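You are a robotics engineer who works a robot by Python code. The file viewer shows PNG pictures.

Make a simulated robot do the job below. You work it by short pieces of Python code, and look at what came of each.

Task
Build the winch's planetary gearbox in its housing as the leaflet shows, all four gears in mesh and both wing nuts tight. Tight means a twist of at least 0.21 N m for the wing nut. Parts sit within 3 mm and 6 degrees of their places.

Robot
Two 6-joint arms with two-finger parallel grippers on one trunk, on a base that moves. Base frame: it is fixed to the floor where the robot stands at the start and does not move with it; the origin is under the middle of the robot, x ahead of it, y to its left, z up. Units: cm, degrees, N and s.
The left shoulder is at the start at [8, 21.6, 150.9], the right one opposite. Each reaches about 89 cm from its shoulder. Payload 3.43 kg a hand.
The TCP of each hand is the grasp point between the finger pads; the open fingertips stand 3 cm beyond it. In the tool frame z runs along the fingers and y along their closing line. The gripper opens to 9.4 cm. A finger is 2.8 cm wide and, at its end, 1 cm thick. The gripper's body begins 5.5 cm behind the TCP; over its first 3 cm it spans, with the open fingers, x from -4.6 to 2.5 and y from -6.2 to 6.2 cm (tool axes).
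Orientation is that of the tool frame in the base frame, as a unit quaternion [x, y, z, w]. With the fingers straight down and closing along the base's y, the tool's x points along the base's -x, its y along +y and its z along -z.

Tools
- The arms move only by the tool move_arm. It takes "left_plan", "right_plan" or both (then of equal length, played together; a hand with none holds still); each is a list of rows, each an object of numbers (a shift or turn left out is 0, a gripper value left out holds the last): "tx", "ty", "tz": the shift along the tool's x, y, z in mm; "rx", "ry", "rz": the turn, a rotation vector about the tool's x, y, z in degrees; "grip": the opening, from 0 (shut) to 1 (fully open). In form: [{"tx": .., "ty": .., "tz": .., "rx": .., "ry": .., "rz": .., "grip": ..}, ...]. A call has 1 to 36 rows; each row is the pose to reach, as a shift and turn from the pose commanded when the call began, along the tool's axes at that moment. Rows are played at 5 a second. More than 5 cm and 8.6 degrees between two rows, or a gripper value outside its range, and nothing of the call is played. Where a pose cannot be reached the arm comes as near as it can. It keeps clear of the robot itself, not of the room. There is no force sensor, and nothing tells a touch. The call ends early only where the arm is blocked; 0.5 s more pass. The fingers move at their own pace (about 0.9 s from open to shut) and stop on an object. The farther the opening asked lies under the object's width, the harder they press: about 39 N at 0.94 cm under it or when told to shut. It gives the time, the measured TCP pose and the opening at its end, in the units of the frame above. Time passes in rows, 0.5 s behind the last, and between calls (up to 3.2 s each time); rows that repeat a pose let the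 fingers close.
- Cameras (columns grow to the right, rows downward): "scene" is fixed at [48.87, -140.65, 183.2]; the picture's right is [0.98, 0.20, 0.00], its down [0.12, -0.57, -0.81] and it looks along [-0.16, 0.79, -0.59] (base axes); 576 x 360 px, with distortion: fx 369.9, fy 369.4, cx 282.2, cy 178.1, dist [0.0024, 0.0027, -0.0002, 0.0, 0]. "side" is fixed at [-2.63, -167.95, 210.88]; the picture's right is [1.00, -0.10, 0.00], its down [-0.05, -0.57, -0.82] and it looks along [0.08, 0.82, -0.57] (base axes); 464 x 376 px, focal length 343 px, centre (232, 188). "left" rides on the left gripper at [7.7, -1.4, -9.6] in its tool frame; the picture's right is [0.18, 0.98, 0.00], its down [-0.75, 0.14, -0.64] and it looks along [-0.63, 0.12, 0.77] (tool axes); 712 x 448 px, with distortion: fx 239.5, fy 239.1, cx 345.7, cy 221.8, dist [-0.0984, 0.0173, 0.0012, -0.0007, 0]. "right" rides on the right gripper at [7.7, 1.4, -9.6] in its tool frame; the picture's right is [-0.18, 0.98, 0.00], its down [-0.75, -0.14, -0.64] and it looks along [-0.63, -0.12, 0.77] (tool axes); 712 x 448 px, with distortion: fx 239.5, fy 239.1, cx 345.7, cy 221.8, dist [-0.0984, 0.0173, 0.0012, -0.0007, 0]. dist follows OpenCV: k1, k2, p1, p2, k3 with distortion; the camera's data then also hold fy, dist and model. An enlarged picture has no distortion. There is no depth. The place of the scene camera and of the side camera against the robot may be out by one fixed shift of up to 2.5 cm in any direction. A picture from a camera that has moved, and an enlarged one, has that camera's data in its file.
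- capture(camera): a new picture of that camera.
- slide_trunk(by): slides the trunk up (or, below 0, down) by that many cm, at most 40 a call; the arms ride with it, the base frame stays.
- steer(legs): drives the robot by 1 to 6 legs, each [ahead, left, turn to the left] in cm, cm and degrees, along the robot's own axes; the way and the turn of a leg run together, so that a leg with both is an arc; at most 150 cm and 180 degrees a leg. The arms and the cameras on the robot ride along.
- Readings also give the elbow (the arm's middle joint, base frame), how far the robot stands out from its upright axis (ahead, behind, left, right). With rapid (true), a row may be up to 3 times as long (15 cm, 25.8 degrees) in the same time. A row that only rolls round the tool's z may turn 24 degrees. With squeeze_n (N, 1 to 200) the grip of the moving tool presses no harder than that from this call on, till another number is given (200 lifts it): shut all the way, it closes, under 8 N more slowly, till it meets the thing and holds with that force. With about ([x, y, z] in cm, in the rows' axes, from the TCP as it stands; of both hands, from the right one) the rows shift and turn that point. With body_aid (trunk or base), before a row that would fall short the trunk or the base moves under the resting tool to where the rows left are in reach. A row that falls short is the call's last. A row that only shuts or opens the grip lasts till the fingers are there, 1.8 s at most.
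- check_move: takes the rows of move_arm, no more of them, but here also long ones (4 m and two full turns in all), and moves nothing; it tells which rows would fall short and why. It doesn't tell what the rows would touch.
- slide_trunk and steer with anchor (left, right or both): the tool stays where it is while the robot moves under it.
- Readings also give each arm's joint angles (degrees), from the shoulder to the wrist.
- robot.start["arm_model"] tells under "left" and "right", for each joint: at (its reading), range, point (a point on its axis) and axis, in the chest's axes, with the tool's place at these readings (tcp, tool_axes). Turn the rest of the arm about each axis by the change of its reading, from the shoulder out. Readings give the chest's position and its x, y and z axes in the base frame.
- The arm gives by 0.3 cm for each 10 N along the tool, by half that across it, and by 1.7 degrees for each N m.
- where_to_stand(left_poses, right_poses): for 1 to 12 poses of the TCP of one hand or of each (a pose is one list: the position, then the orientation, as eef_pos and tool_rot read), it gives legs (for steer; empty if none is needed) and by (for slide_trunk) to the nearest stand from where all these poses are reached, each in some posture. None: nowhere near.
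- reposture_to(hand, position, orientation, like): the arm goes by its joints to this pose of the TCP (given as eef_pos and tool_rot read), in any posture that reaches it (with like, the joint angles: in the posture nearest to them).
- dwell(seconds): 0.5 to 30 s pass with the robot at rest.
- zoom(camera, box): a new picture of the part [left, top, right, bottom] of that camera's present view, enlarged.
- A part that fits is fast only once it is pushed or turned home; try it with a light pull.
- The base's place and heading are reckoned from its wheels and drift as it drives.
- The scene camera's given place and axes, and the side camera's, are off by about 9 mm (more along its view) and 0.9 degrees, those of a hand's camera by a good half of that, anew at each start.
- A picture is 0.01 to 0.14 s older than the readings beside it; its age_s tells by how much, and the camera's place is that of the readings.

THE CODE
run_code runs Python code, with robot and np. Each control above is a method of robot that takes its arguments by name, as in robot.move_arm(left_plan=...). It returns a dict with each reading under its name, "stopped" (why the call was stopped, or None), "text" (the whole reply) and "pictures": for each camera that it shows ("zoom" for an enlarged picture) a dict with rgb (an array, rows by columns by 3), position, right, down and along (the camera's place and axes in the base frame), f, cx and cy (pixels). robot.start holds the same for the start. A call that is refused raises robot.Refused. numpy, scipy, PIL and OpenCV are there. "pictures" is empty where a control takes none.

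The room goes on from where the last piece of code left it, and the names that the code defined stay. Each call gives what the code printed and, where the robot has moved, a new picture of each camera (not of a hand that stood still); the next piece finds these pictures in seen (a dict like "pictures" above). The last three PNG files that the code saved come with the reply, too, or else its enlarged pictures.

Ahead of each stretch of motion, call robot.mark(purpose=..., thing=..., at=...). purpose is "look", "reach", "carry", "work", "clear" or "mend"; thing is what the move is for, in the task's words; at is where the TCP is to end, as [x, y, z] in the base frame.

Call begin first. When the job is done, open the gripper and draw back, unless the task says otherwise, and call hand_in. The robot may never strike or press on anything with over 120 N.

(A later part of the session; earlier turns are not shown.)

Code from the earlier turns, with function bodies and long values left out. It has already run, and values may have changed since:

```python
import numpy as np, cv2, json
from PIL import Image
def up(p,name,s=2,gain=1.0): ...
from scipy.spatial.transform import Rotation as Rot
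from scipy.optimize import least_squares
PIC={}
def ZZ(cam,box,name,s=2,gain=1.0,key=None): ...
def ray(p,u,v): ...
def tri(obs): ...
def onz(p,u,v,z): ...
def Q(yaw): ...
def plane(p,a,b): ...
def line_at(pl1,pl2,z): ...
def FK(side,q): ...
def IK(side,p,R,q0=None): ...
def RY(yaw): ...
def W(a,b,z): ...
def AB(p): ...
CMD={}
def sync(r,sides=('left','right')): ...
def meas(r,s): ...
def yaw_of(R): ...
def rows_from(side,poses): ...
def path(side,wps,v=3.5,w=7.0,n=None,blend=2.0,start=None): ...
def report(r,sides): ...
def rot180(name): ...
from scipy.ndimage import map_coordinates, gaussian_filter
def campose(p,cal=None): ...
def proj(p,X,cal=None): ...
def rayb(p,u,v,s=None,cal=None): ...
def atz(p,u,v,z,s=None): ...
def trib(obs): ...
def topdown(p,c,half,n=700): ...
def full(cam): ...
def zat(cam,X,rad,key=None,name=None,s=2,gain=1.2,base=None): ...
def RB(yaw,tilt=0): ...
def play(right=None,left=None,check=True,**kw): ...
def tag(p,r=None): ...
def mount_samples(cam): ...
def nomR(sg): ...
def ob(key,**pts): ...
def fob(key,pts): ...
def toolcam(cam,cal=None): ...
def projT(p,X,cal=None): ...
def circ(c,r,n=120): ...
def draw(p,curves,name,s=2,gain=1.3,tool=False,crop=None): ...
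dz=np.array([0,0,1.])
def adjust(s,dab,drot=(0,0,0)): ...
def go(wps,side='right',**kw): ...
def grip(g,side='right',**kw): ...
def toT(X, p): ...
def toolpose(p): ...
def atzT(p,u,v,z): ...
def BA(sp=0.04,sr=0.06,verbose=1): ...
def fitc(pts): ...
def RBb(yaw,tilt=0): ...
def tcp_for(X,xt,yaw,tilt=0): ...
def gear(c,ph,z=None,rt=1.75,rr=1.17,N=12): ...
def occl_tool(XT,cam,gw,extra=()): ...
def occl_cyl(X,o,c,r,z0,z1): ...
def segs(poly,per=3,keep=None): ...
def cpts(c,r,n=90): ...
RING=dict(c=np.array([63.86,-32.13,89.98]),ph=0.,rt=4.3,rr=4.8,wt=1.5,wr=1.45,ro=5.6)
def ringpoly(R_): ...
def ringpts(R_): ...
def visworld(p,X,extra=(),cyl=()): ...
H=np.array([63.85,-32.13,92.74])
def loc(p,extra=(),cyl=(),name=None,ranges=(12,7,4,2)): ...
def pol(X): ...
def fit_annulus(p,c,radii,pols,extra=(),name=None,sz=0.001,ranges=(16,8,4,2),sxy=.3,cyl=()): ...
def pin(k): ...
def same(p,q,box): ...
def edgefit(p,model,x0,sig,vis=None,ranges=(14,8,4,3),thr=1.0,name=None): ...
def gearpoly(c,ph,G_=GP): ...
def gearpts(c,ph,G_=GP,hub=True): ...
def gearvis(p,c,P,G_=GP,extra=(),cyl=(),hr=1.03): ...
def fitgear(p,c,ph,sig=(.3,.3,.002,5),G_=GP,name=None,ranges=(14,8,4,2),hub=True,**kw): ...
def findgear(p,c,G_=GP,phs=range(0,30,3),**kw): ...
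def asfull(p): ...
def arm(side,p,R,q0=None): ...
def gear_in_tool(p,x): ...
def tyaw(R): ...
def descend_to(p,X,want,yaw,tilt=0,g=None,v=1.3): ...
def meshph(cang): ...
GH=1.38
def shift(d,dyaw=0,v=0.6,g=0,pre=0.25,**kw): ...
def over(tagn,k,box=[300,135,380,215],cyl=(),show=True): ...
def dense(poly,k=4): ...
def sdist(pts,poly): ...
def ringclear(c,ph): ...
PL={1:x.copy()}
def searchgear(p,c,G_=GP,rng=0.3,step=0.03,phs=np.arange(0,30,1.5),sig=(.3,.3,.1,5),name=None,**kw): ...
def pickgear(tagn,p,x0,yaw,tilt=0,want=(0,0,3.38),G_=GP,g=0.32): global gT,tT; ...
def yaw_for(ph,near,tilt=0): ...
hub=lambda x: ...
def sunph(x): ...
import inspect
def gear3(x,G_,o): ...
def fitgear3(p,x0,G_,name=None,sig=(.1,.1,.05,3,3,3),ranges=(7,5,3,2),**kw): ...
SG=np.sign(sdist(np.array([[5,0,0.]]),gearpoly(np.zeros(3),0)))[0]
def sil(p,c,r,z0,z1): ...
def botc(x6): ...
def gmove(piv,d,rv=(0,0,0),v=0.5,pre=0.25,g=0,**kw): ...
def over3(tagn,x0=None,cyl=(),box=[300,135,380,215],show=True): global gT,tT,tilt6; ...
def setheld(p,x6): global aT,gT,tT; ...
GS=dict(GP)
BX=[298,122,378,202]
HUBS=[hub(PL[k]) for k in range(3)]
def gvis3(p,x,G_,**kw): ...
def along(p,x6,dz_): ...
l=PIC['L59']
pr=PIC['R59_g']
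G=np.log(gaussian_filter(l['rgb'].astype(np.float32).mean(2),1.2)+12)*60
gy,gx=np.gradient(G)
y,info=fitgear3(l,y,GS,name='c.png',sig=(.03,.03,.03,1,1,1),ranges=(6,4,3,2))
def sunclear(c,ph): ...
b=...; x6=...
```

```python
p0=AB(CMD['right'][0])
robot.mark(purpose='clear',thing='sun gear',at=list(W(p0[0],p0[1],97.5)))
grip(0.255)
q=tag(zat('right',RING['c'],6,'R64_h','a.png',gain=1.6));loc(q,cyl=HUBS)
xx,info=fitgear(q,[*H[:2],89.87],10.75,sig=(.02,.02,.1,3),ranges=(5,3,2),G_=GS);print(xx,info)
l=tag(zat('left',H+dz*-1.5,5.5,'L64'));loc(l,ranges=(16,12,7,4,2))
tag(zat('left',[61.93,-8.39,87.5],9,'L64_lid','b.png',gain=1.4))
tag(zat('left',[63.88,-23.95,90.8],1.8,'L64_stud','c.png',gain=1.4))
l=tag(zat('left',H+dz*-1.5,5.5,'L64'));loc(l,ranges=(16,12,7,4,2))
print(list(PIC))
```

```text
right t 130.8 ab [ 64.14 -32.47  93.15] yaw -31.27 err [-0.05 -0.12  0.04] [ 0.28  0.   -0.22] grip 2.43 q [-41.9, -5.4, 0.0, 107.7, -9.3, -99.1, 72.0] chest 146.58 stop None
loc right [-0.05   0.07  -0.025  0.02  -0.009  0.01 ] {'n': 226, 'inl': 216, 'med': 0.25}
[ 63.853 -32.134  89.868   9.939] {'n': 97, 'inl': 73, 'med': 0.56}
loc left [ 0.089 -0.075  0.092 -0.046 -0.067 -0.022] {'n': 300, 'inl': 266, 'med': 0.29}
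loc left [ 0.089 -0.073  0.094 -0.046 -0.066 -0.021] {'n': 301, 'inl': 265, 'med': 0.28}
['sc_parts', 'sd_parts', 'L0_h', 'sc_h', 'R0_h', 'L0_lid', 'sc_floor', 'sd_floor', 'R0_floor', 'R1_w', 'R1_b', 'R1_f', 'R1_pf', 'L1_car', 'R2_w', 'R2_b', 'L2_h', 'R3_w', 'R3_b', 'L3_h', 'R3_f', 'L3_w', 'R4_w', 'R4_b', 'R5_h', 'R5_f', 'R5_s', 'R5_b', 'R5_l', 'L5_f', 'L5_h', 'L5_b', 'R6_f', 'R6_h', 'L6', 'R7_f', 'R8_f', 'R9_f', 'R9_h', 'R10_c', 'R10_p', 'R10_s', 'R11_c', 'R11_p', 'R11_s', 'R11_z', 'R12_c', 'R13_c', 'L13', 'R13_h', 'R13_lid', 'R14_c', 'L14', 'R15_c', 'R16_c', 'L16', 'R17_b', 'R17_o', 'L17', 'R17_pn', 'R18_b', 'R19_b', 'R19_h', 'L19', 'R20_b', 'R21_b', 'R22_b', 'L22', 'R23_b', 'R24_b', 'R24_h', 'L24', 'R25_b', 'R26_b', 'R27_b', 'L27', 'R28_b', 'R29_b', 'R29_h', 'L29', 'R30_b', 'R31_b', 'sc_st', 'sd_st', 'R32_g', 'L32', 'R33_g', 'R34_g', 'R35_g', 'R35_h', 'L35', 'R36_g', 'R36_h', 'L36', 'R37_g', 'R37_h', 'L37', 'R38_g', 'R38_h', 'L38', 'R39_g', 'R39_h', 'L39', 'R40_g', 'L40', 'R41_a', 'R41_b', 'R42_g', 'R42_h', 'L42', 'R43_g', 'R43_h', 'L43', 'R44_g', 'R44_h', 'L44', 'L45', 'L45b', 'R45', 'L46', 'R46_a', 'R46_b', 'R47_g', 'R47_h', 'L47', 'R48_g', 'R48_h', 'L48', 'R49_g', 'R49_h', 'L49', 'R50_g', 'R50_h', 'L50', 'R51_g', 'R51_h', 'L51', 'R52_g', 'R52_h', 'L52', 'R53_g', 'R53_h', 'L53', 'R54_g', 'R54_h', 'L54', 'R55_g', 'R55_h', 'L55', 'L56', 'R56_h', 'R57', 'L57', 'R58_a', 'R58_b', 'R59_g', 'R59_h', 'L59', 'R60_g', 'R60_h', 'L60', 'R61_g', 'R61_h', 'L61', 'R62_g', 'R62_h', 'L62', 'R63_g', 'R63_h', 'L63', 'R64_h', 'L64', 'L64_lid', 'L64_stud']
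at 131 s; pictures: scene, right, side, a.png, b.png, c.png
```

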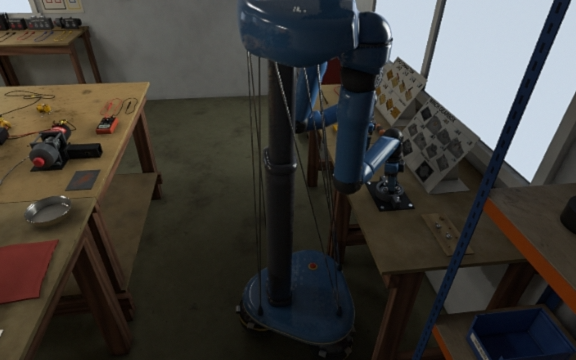

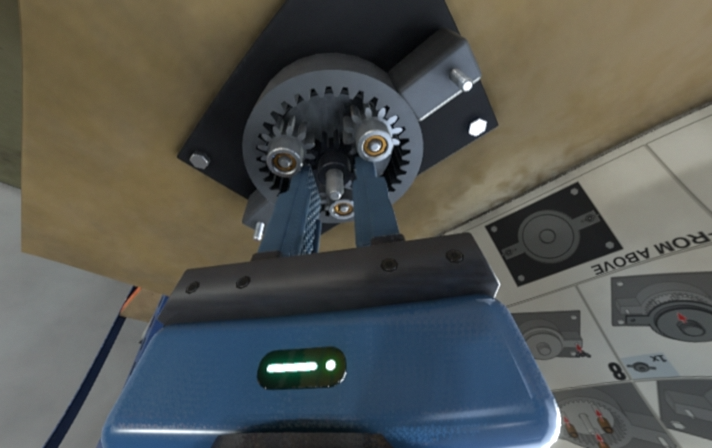

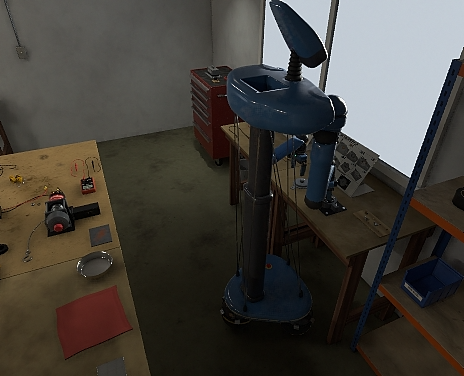

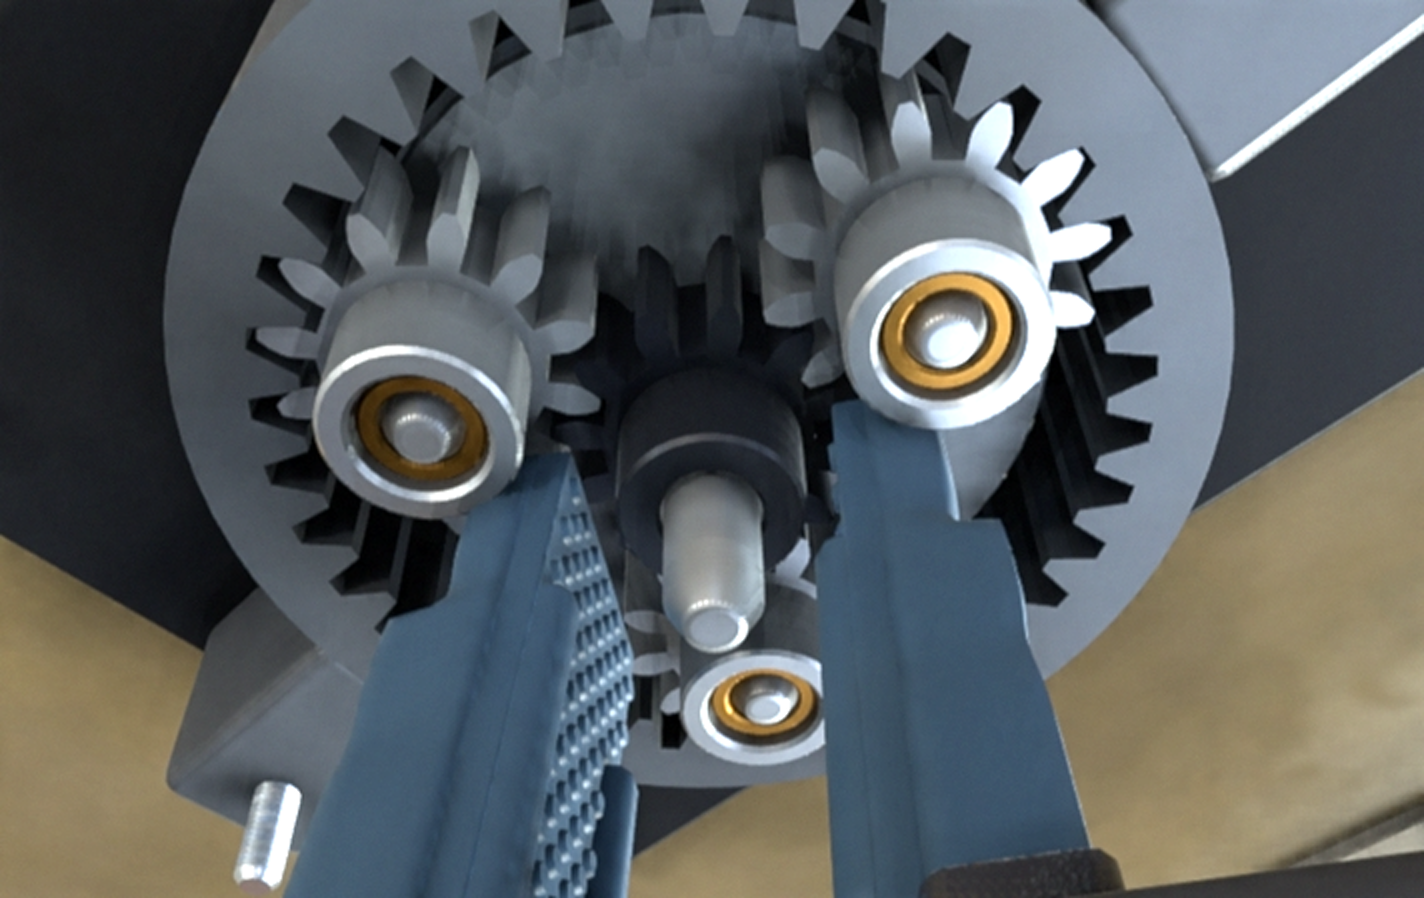

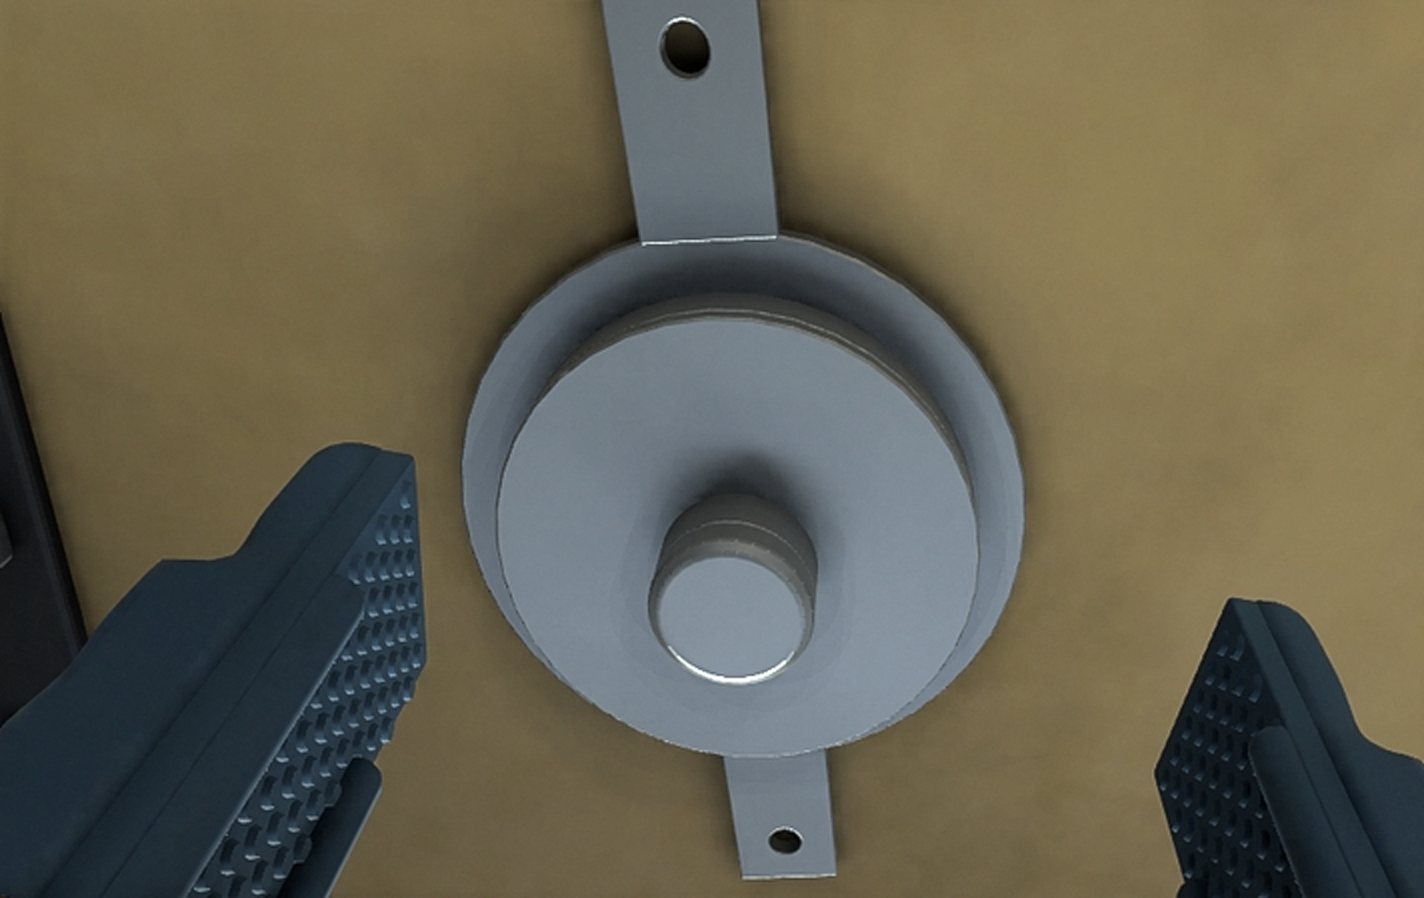

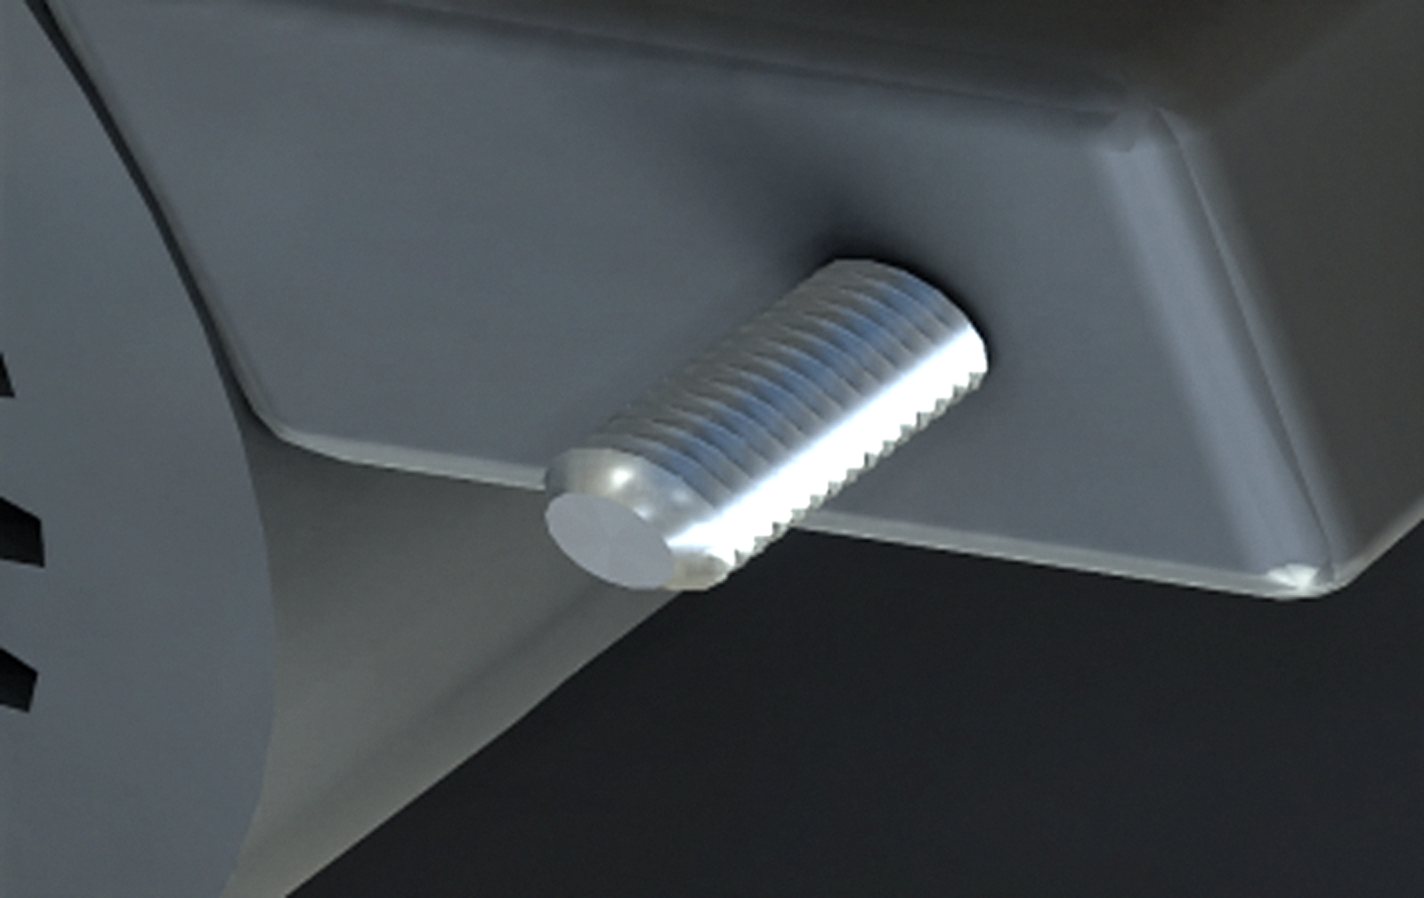

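```python
p=tag(zat('left',[60.5,-8.7,86.8],10.5,'L64_lid2'));l=tag(zat('left',H+dz*-1.5,5.5,'L64'));loc(l,ranges=(16,12,7,4,2))
up(PIC['L64_lid2'],'a.png',2,1.4);up(PIC['R5_l'],'b.png',2,1.3);up(PIC['R13_lid'],'c.png',2,1.3)
for k in ('L64_lid2','R5_l','R13_lid'): print(k,campose(PIC[k])[0],PIC[k].get('dp'))
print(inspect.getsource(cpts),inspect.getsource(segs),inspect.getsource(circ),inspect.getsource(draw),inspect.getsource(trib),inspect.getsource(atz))
```

```text
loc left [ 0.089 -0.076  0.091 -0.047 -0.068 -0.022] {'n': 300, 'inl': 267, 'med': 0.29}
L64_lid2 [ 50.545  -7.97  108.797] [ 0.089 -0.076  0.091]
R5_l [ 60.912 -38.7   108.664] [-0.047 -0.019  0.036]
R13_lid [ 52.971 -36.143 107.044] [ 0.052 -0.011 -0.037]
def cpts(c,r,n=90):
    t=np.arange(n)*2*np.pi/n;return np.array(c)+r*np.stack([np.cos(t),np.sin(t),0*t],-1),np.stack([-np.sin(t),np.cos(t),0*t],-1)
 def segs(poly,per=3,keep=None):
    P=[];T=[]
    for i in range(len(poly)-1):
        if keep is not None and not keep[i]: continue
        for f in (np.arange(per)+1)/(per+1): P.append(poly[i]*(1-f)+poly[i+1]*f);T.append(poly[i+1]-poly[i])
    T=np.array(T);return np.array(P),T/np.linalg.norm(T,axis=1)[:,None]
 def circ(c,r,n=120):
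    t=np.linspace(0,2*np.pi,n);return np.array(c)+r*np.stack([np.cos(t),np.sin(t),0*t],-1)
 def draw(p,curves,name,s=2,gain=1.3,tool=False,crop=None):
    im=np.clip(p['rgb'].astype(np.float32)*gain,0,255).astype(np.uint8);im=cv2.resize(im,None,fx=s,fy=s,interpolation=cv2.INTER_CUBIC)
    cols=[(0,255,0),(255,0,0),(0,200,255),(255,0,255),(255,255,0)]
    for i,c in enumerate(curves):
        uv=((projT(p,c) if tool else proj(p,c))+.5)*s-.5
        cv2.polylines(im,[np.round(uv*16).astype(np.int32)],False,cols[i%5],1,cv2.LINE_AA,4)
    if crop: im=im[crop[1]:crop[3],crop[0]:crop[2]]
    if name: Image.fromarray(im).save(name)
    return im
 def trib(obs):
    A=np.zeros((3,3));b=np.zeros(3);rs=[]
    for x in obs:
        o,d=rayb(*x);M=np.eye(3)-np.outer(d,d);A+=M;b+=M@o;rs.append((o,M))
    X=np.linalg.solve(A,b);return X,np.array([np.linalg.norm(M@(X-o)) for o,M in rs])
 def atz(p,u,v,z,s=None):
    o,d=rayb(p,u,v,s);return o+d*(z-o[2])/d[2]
at 131 s; pictures: a.png, b.png, c.png
```

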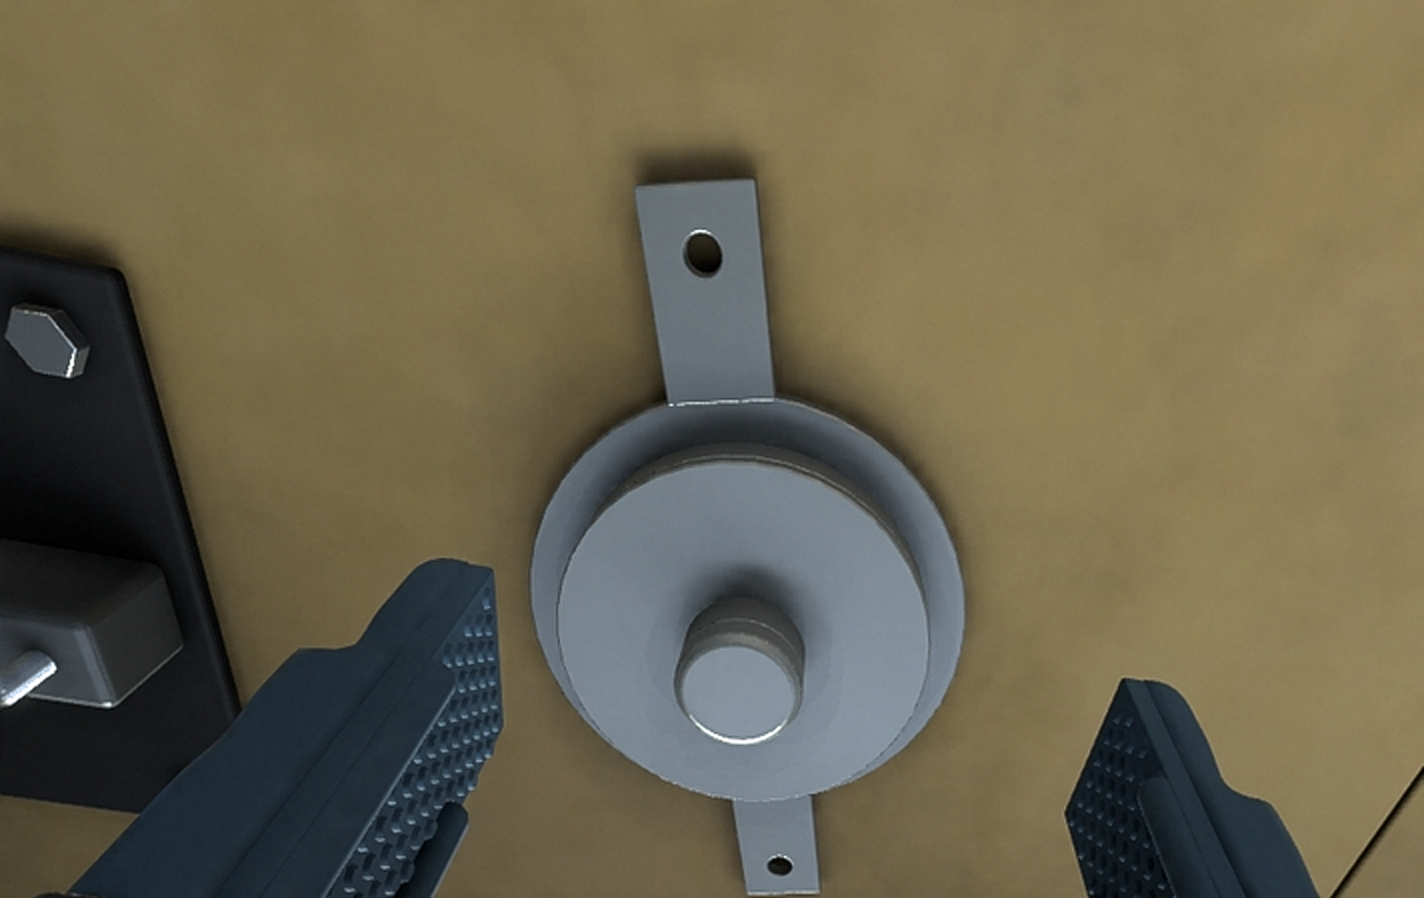

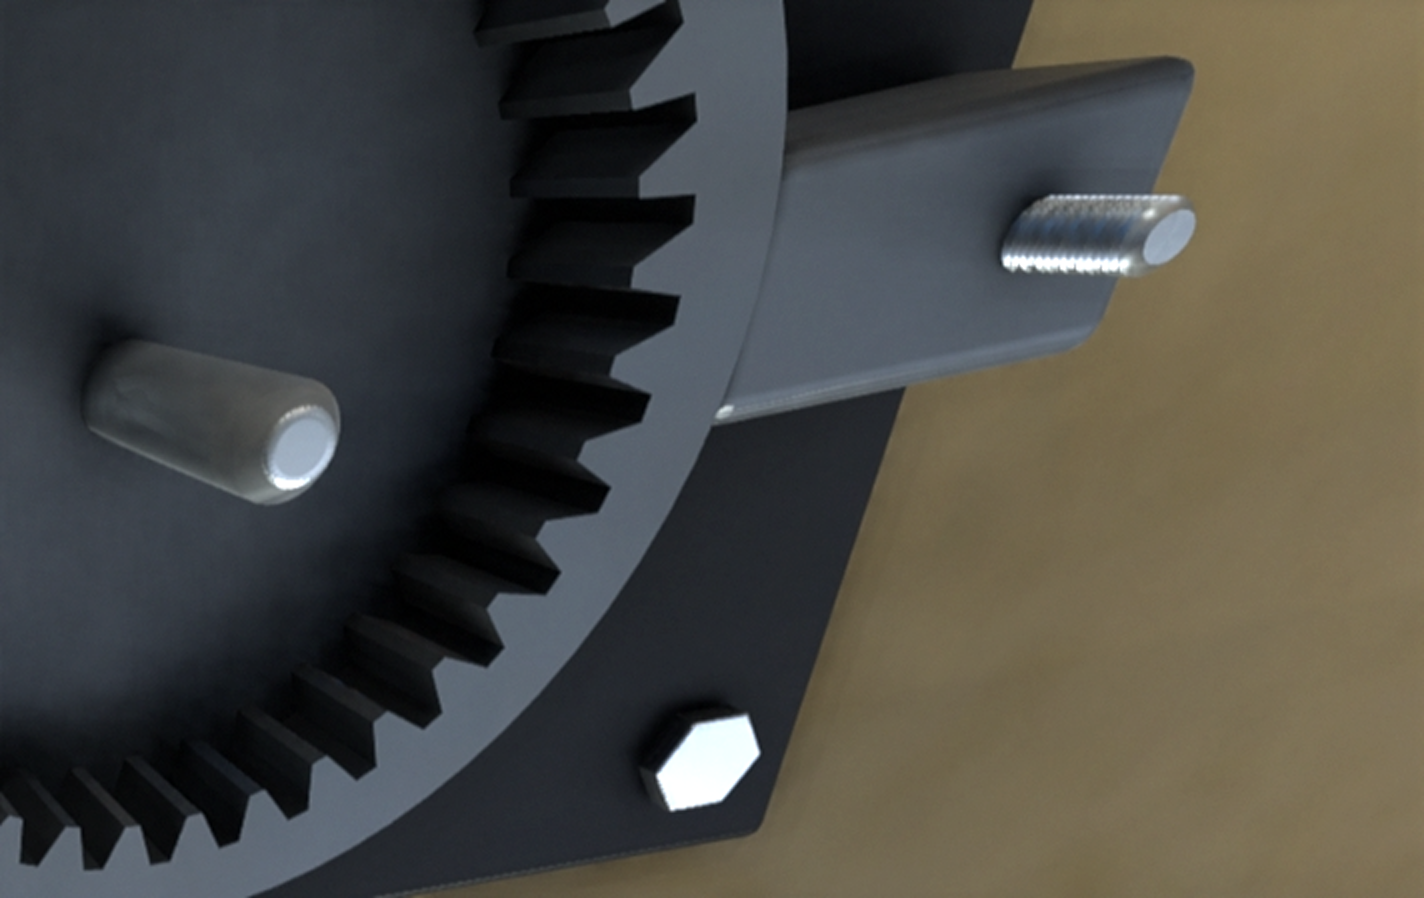

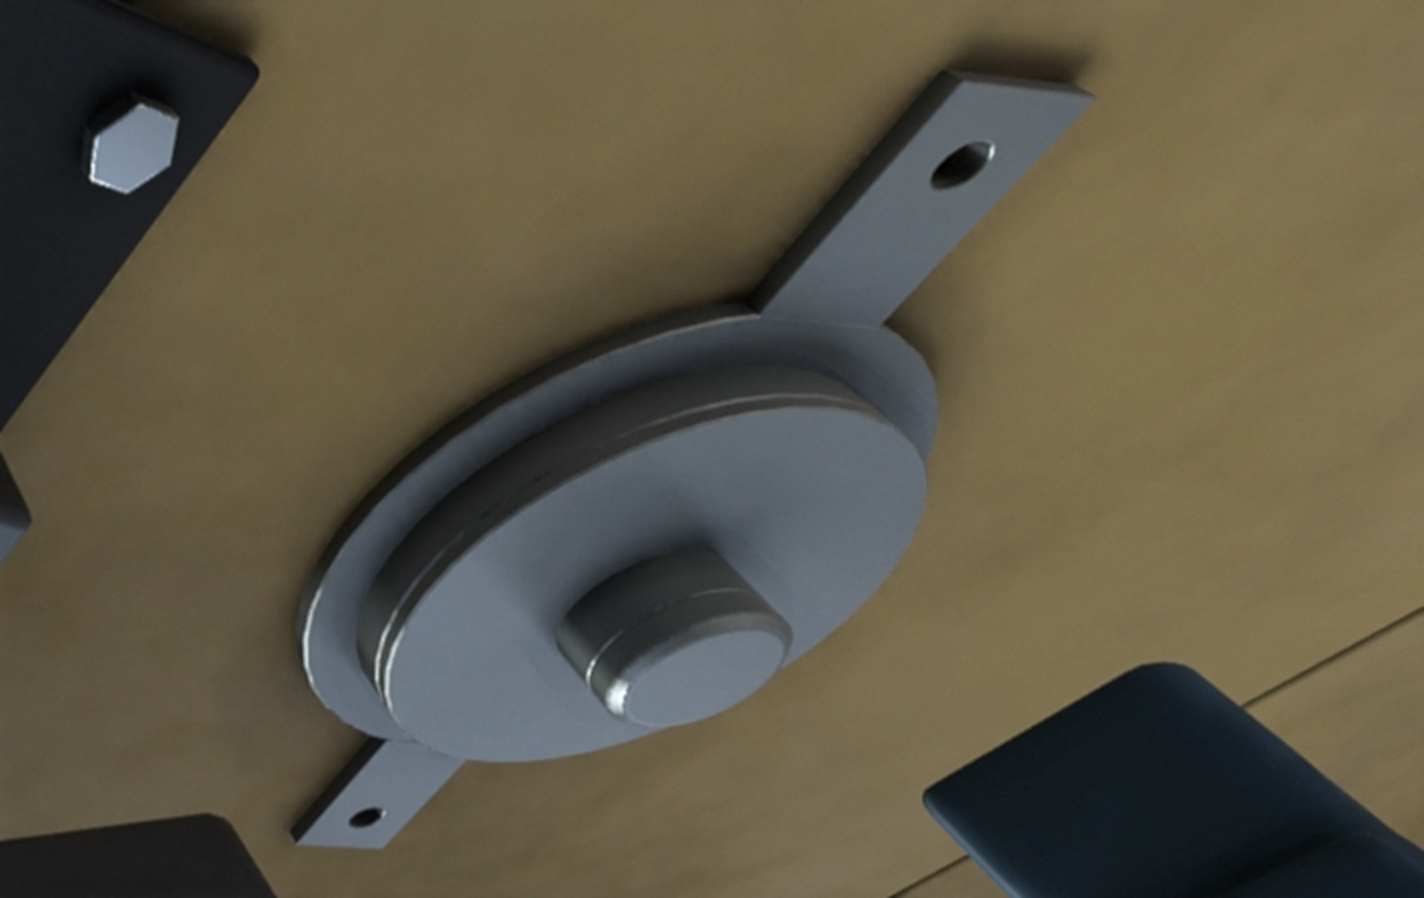

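```python
A_,B_=PIC['L64_lid2'],PIC['R13_lid']
F={}
for nm,a_,b_ in [('holeN',(702.5,253),(962.5,165)),('holeF',(779.5,866),(367,817)),('knob',(740,692),(704,679)),('cN-',(636,187),(962,80)),('cN+',(755,180),(1095,97)),('cF-',(748,893),(298,843)),('cF+',(819,891),(383,848)),('rootN-',(668,404),(762,317)),('rootN+',(774,398),(884,323))]:
    X,e=trib([(A_,*a_),(B_,*b_)]);F[nm]=X;print(nm,X,e)
c=(F['holeN']+F['holeF'])/2;d=F['holeF']-F['holeN'];print(c,np.linalg.norm(d),np.degrees(np.arctan2(d[1],d[0])))
LM=dict(hs=8.19,hr=0.37,L=9.5,w=1.1,rf=5.58,rd=4.6,zd=1.45,rk=1.12,zk=3.35)
def lidpts(M):
    """local points (x along the ears, z=0 at the ears' top), tangents, group"""
    P=[];T=[];Gp=[]
    def add(pt,g): P.append(pt[0]);T.append(pt[1]);Gp.extend([g]*len(pt[0]))
    for s in (1,-1):
        add(cpts([s*M['hs'],0,0],M['hr'],24),0)
        pl=np.array([[s*5.7,M['w'],0],[s*M['L'],M['w'],0],[s*M['L'],-M['w'],0],[s*5.7,-M['w'],0]]);add(segs(pl,10),1)
    a,t=cpts([0,0,M.get('zf',0)],M['rf'],90);ang=np.abs(np.sin(np.arange(90)*2*np.pi/90))>.25;add((a[ang],t[ang]),2)
    add(cpts([0,0,M['zd']],M['rd'],80),3);add(cpts([0,0,M['zk']],M['rk'],30),4)
    return np.vstack(P),np.vstack(T),np.array(Gp)
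def lidR(x): return Rot.from_rotvec(np.radians([x[4],x[5],0])).as_matrix()@Rot.from_euler('z',x[3],degrees=True).as_matrix()
def lidw(x,M=None):
    P,T,Gp=lidpts(M or LM);R=lidR(x);return P@R.T+x[:3],T@R.T,Gp
def lidvis(p,x,M=None,extra=(),cyl=()):
    M=M or LM;P,T,Gp=lidw(x,M);o,_=campose(p);v=visworld(p,P,extra,cyl)
    v&=~((Gp<3)&occl_cyl(P,o,x[:3],M['rd']+.08,x[2]+.1,x[2]+M['zd']+.05));v&=~((Gp<4)&occl_cyl(P,o,x[:3],1.33,x[2]+M['zd']+.1,x[2]+M['zk']+.05));return v
def fitlid(p,x0,sig=(.2,.2,.1,1,.5,.5),name=None,ranges=(10,6,3,2),**kw):
    def model(x):
        P,T,Gp=lidw(x);return proj(p,P),proj(p,P+.01*T),np.zeros(len(P))
    return edgefit(p,model,x0,sig,vis=lambda x:lidvis(p,x,**kw),ranges=ranges,name=name)
xl=np.r_[c,np.degrees(np.arctan2(d[1],d[0])),0,0]
def showlid(p,x,name):
    P,T,Gp=lidw(x);v=lidvis(p,x);draw(p,[np.array([a-.04*t,a+.04*t]) for a,t in zip(P[v],T[v])],name)
showlid(A_,xl,'a.png');showlid(B_,xl,'b.png')
```

```text
holeN [ 53.913 -10.355  86.396] [0.042 0.042]
holeF [69.922 -6.587 86.402] [0.025 0.025]
knob [61.931 -8.422 89.743] [0.023 0.023]
cN- [ 53.05  -11.739  86.329] [0.032 0.032]
cN+ [52.519 -9.449 86.336] [0.043 0.043]
cF- [71.314 -7.437 86.36 ] [0.015 0.015]
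cF+ [70.78  -5.176 86.393] [0.013 0.013]
rootN- [ 56.878 -10.87   86.456] [0.019 0.019]
rootN+ [56.303 -8.567 86.396] [0.015 0.015]
[61.917 -8.471 86.399] 16.446926846708962 13.243564315115211
at 131 s; pictures: a.png, b.png
```

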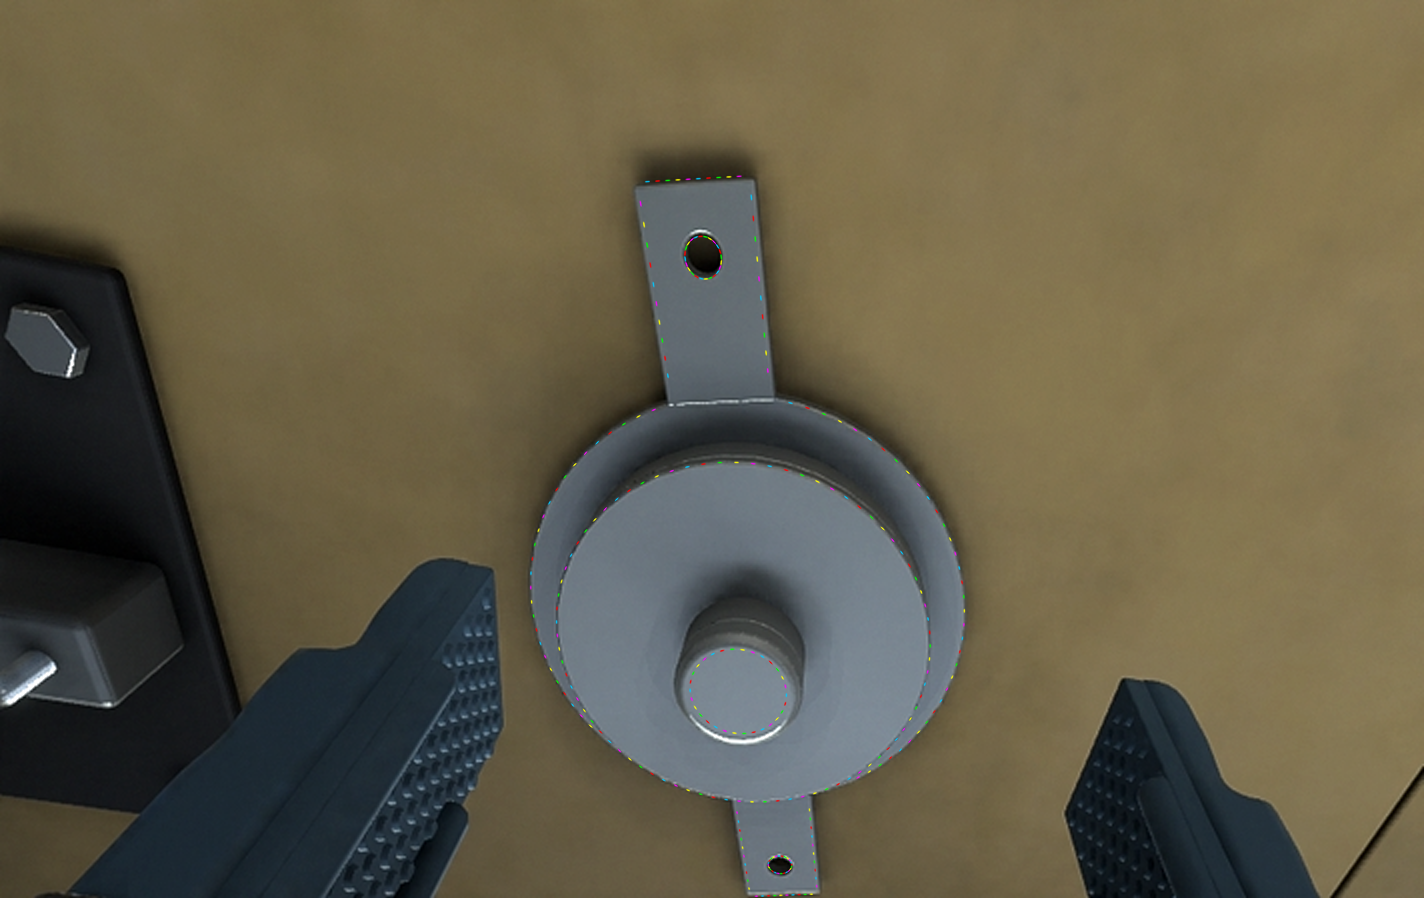

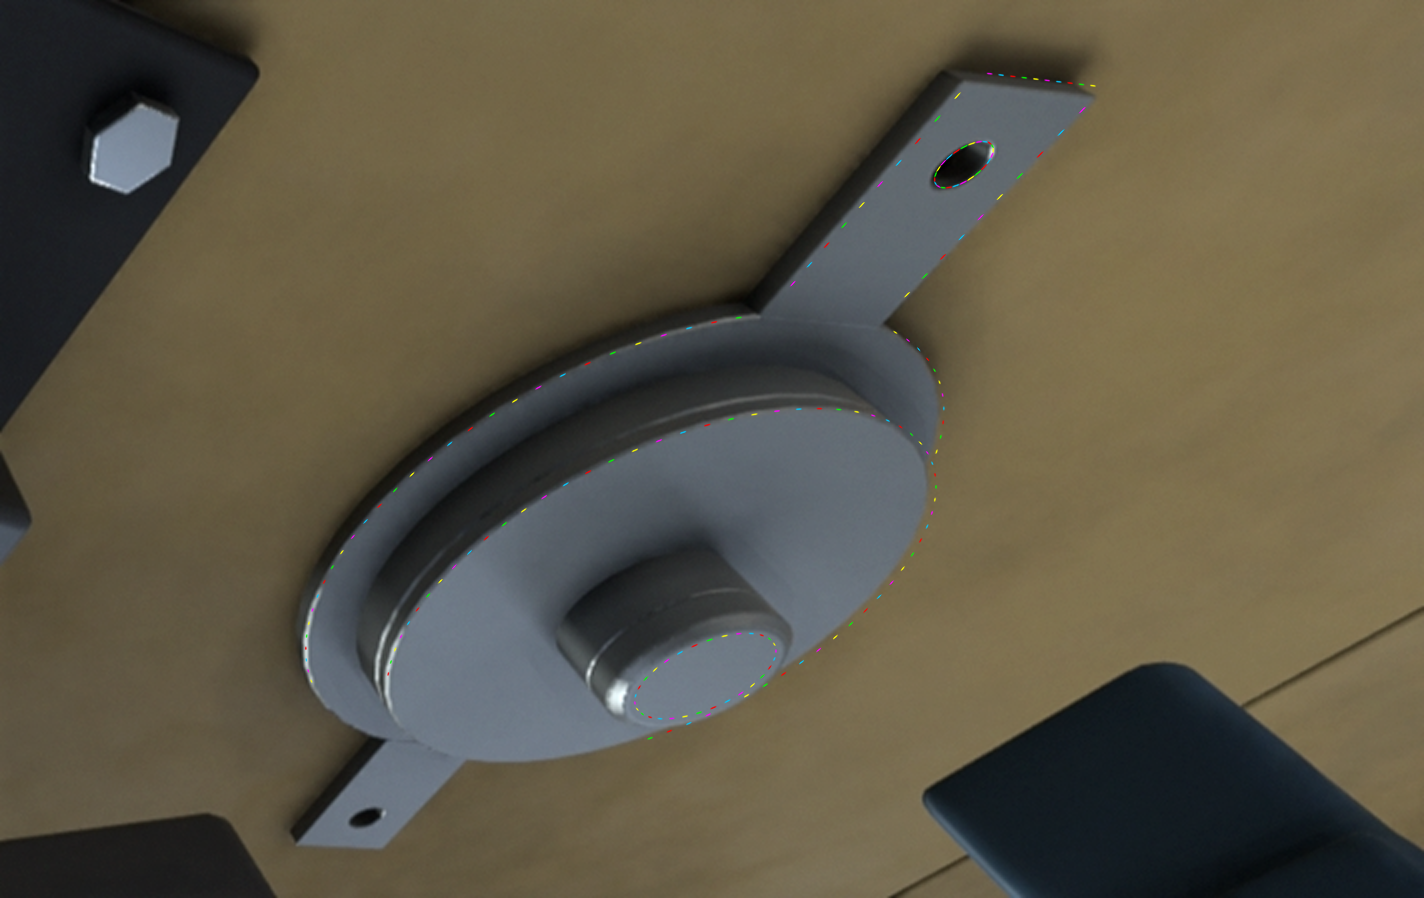

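```python
def edgefitN(ps,pts,x0,sig,vis,ranges=(8,5,3,2),thr=1.0,names=None,cam=None):
    """pts(x)->P,T ; vis(p,x)->mask; cam(i,p,x)->picture with pose"""
    Gs=[np.log(gaussian_filter(p['rgb'].astype(np.float32).mean(2),0.9)+12)*60 for p in ps];x0=np.array(x0,float);x=x0.copy();sig=np.array(sig,float)
    cam=cam or (lambda i,p,x:p)
    for rg in ranges:
        obs=[];P,T=pts(x)[:2]
        for i,(p,G) in enumerate(zip(ps,Gs)):
            q=cam(i,p,x);Hh,Ww=G.shape;uv=proj(q,P);t=proj(q,P+.005*T)-uv;t/=np.linalg.norm(t,axis=1)[:,None];n=np.stack([t[:,1],-t[:,0]],1)
            ok=(uv[:,0]>rg)&(uv[:,0]<Ww-rg-1)&(uv[:,1]>rg)&(uv[:,1]<Hh-rg-1)&vis(q,x);s=np.arange(-rg-.5,rg+.51,.25);pr=0
            for k in (-1,0,1):
                Qq=uv[:,None]+s[None,:,None]*n[:,None]+k*t[:,None];pr=pr+map_coordinates(G,[Qq[...,1],Qq[...,0]],order=1,mode='nearest')/3
            g=np.abs(pr[:,4:]-pr[:,:-4]);sc=s[2:-2];j=(g*np.exp(-.5*(sc/rg)**2)).argmax(1);ok&=(g[np.arange(len(j)),j]>thr)&(j>0)&(j<len(sc)-1)
            obs.append((ok,uv+sc[j][:,None]*n,n))
        fs=max(.6,rg/6)
        def res(y):
            P=pts(y)[0];return [((proj(cam(i,p,y),P)-tg)*n).sum(1)[ok] for i,(p,(ok,tg,n)) in enumerate(zip(ps,obs))]
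        def f(y):
            e=np.concatenate(res(y));return np.r_[np.sign(e)*fs*np.sqrt(np.log1p((e/fs)**2)),(y-x0)/sig]
        x=least_squares(f,x,x_scale=sig).x
    for i,nm in enumerate(names or []):
        if not nm: continue
        p=ps[i];im=cv2.resize(np.clip(p['rgb']*1.4,0,255).astype(np.uint8),None,fx=2,fy=2,interpolation=cv2.INTER_CUBIC)
        for q_,o_ in zip(proj(cam(i,p,x),pts(x)[0]),obs[i][0]): cv2.circle(im,tuple(np.round((np.clip(q_,-999,1999)*2+.5)*16).astype(int).tolist()),24,(0,255,0) if o_ else (255,0,0),-1,cv2.LINE_AA,4)
        Image.fromarray(im).save(nm)
    return x,[(len(e),int((np.abs(e)<1).sum()),round(float(np.median(np.abs(e))),2) if len(e) else None) for e in res(x)]
LM=dict(hs=8.2,hr=0.39,L=9.42,w=1.18,rf=5.57,rd=4.58,zd=1.41,rk=1.22,zk=3.35);KS=list(LM)
mk=lambda y:dict(zip(KS,y[6:]))
y,info=edgefitN([A_,B_],lambda y:lidw(y[:6],mk(y)),np.r_[xl,[LM[k] for k in KS]],[.1,.1,.1,1,.3,.3]+[.05]*9,lambda p,y:lidvis(p,y[:6],mk(y)),ranges=(4,3,2,2),names=['a.png','b.png'])
print(y[:6],mk(y),info);LM=mk(y);xl=y[:6]
p=PIC['L64_stud'];print(atz(p,609,542,91.45),trib([(p,609,542),(PIC['R5_l'],1168,237)]))
```

```text
[61.959 -8.471 86.359 13.189  0.029 -0.011] {'hs': np.float64(8.231002627976574), 'hr': np.float64(0.35342083241798994), 'L': np.float64(9.400679291629194), 'w': np.float64(1.194110374363288), 'rf': np.float64(5.605838059795193), 'rd': np.float64(4.590122231414445), 'zd': np.float64(1.380566825979739), 'rk': np.float64(1.2714966228345992), 'zk': np.float64(3.4115153911049556)} [(272, 251, 0.25), (172, 170, 0.25)]
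[ 63.943 -24.029  91.45 ] (array([ 63.907, -24.002,  91.477]), array([0.013, 0.013]))
at 131 s; pictures: a.png, b.png
```

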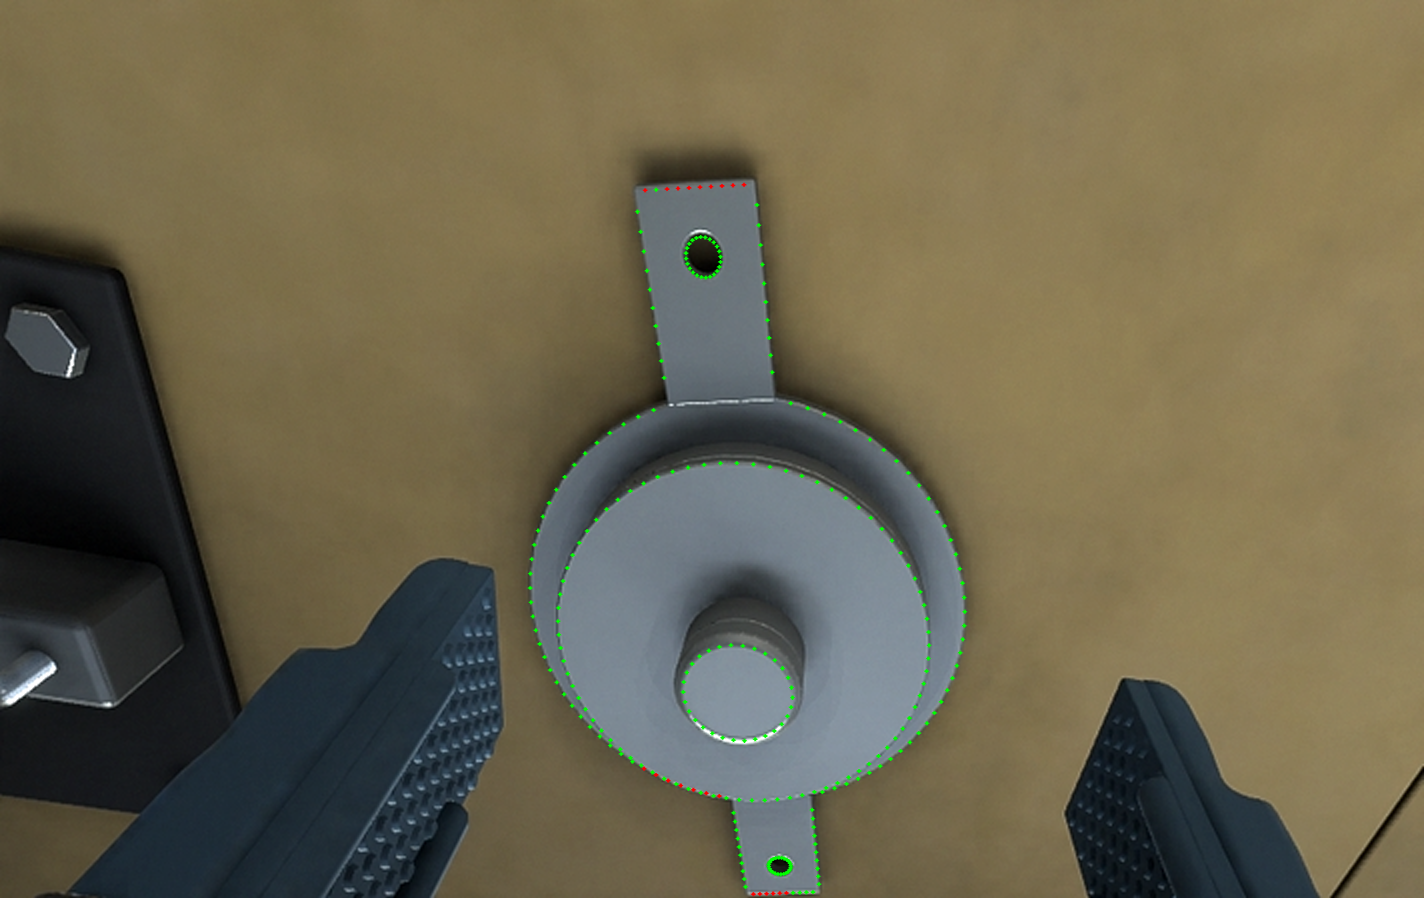

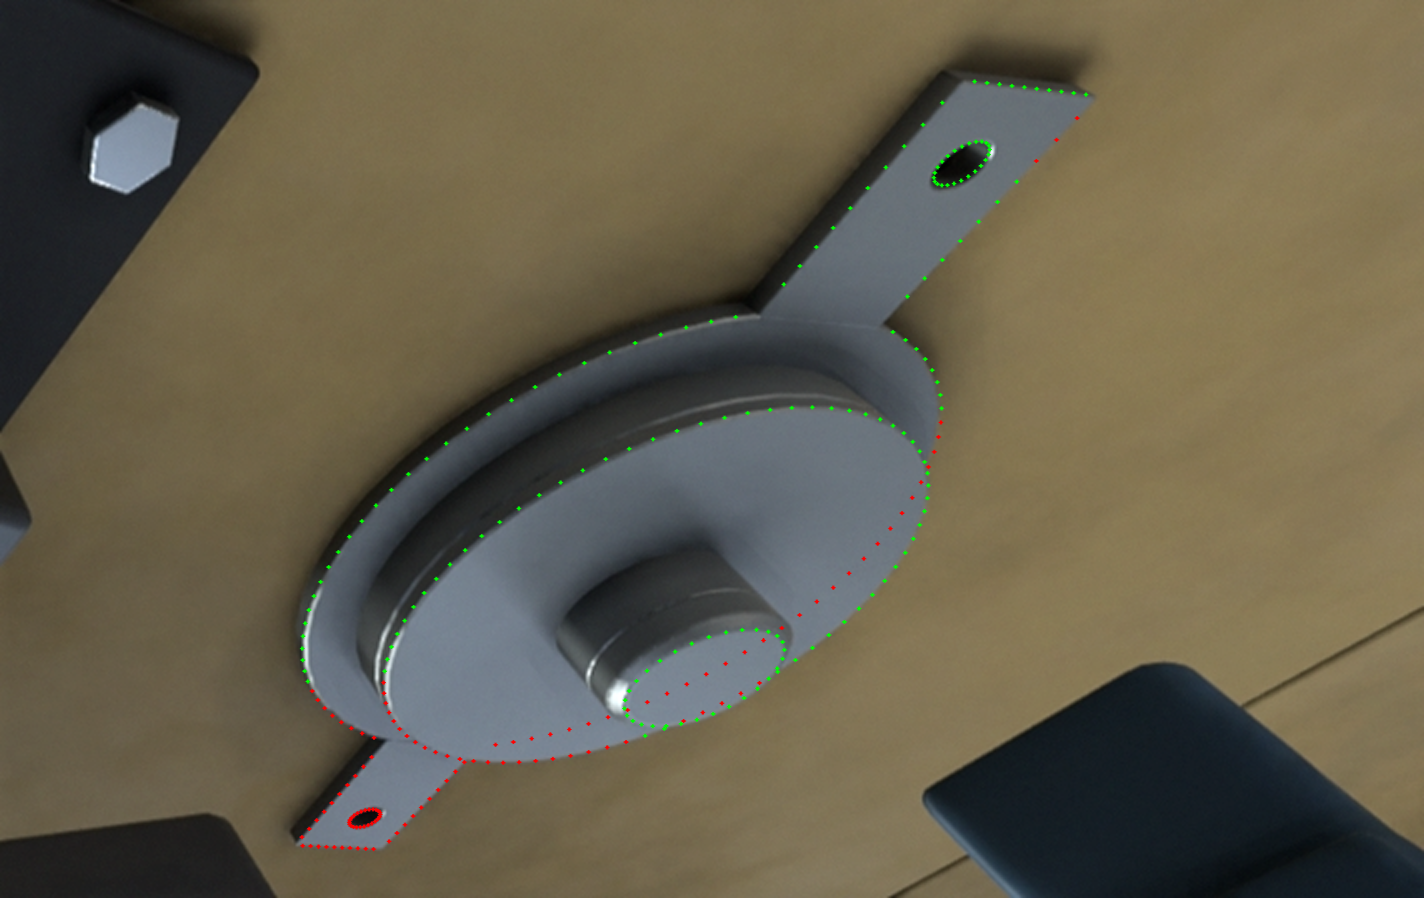

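```python
def go2(rw,lw,rk={},lk={},**kw):
    mkp=lambda side,wps,k,n=None:path(side,[(W(*x_[0]),RB(*np.atleast_1d(x_[1])),x_[2] if len(x_)>2 else None) for x_ in wps],**dict(k,**({'n':n} if n else {})))
    n=max(len(mkp('right',rw,rk)),len(mkp('left',lw,lk)))
    return play(right=mkp('right',rw,rk,n),left=mkp('left',lw,lk,n),**kw)
N1=np.array([74.9,-54.27,87.65]);p0=AB(CMD['right'][0])
robot.mark(purpose='reach',thing='lid and first wing nut',at=list(W(N1[0],N1[1],90.8)))
r=go2([((p0[0],p0[1],97.3),(-31.1,9.6),0.255),((68.5,-43,97.3),(30,4),0.255),((N1[0]-.5,N1[1]+1,95.5),(100,0),0.255),((N1[0],N1[1],93.3),106,0.255)],
      [((xl[0]-.3,xl[1]+.1,96.5),13.2,0.45),((xl[0],xl[1],94.0),13.2,0.45)],rk=dict(w=7.5))
p=tag(zat('right',N1,2.4,'R65_n','a.png',gain=1.2))
l=tag(zat('left',xl[:3],11,'L65_lid'));xl2,info=fitlid(l,xl,name='c.png');print(xl2,info)
tag(zat('right',[76.07,-59.97,87.65],2.4,'R65_n2','b.png',gain=1.2));
```

```text
right t 136.3 ab [ 75.03 -54.34  93.32] yaw 106.09 err [ 0.13 -0.07  0.02] [ 0.46 -0.12  0.09] grip 2.43 q [3.7, 3.0, 0.0, 99.2, 0.4, -102.0, -109.2] chest 146.58 stop None
left t 136.3 ab [62.09 -8.41 93.98] yaw 13.04 err [ 0.13  0.06 -0.02] [ 0.05  0.25 -0.16] grip 4.26 q [1.3, -16.6, 0.0, 119.8, 0.0, -103.5, 11.2] chest 146.58 stop None
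[61.934 -8.447 86.264 13.291 -0.332 -0.311] {'n': 246, 'inl': 227, 'med': 0.27}
at 136 s; pictures: scene, right, left, side, a.png, c.png, b.png
```

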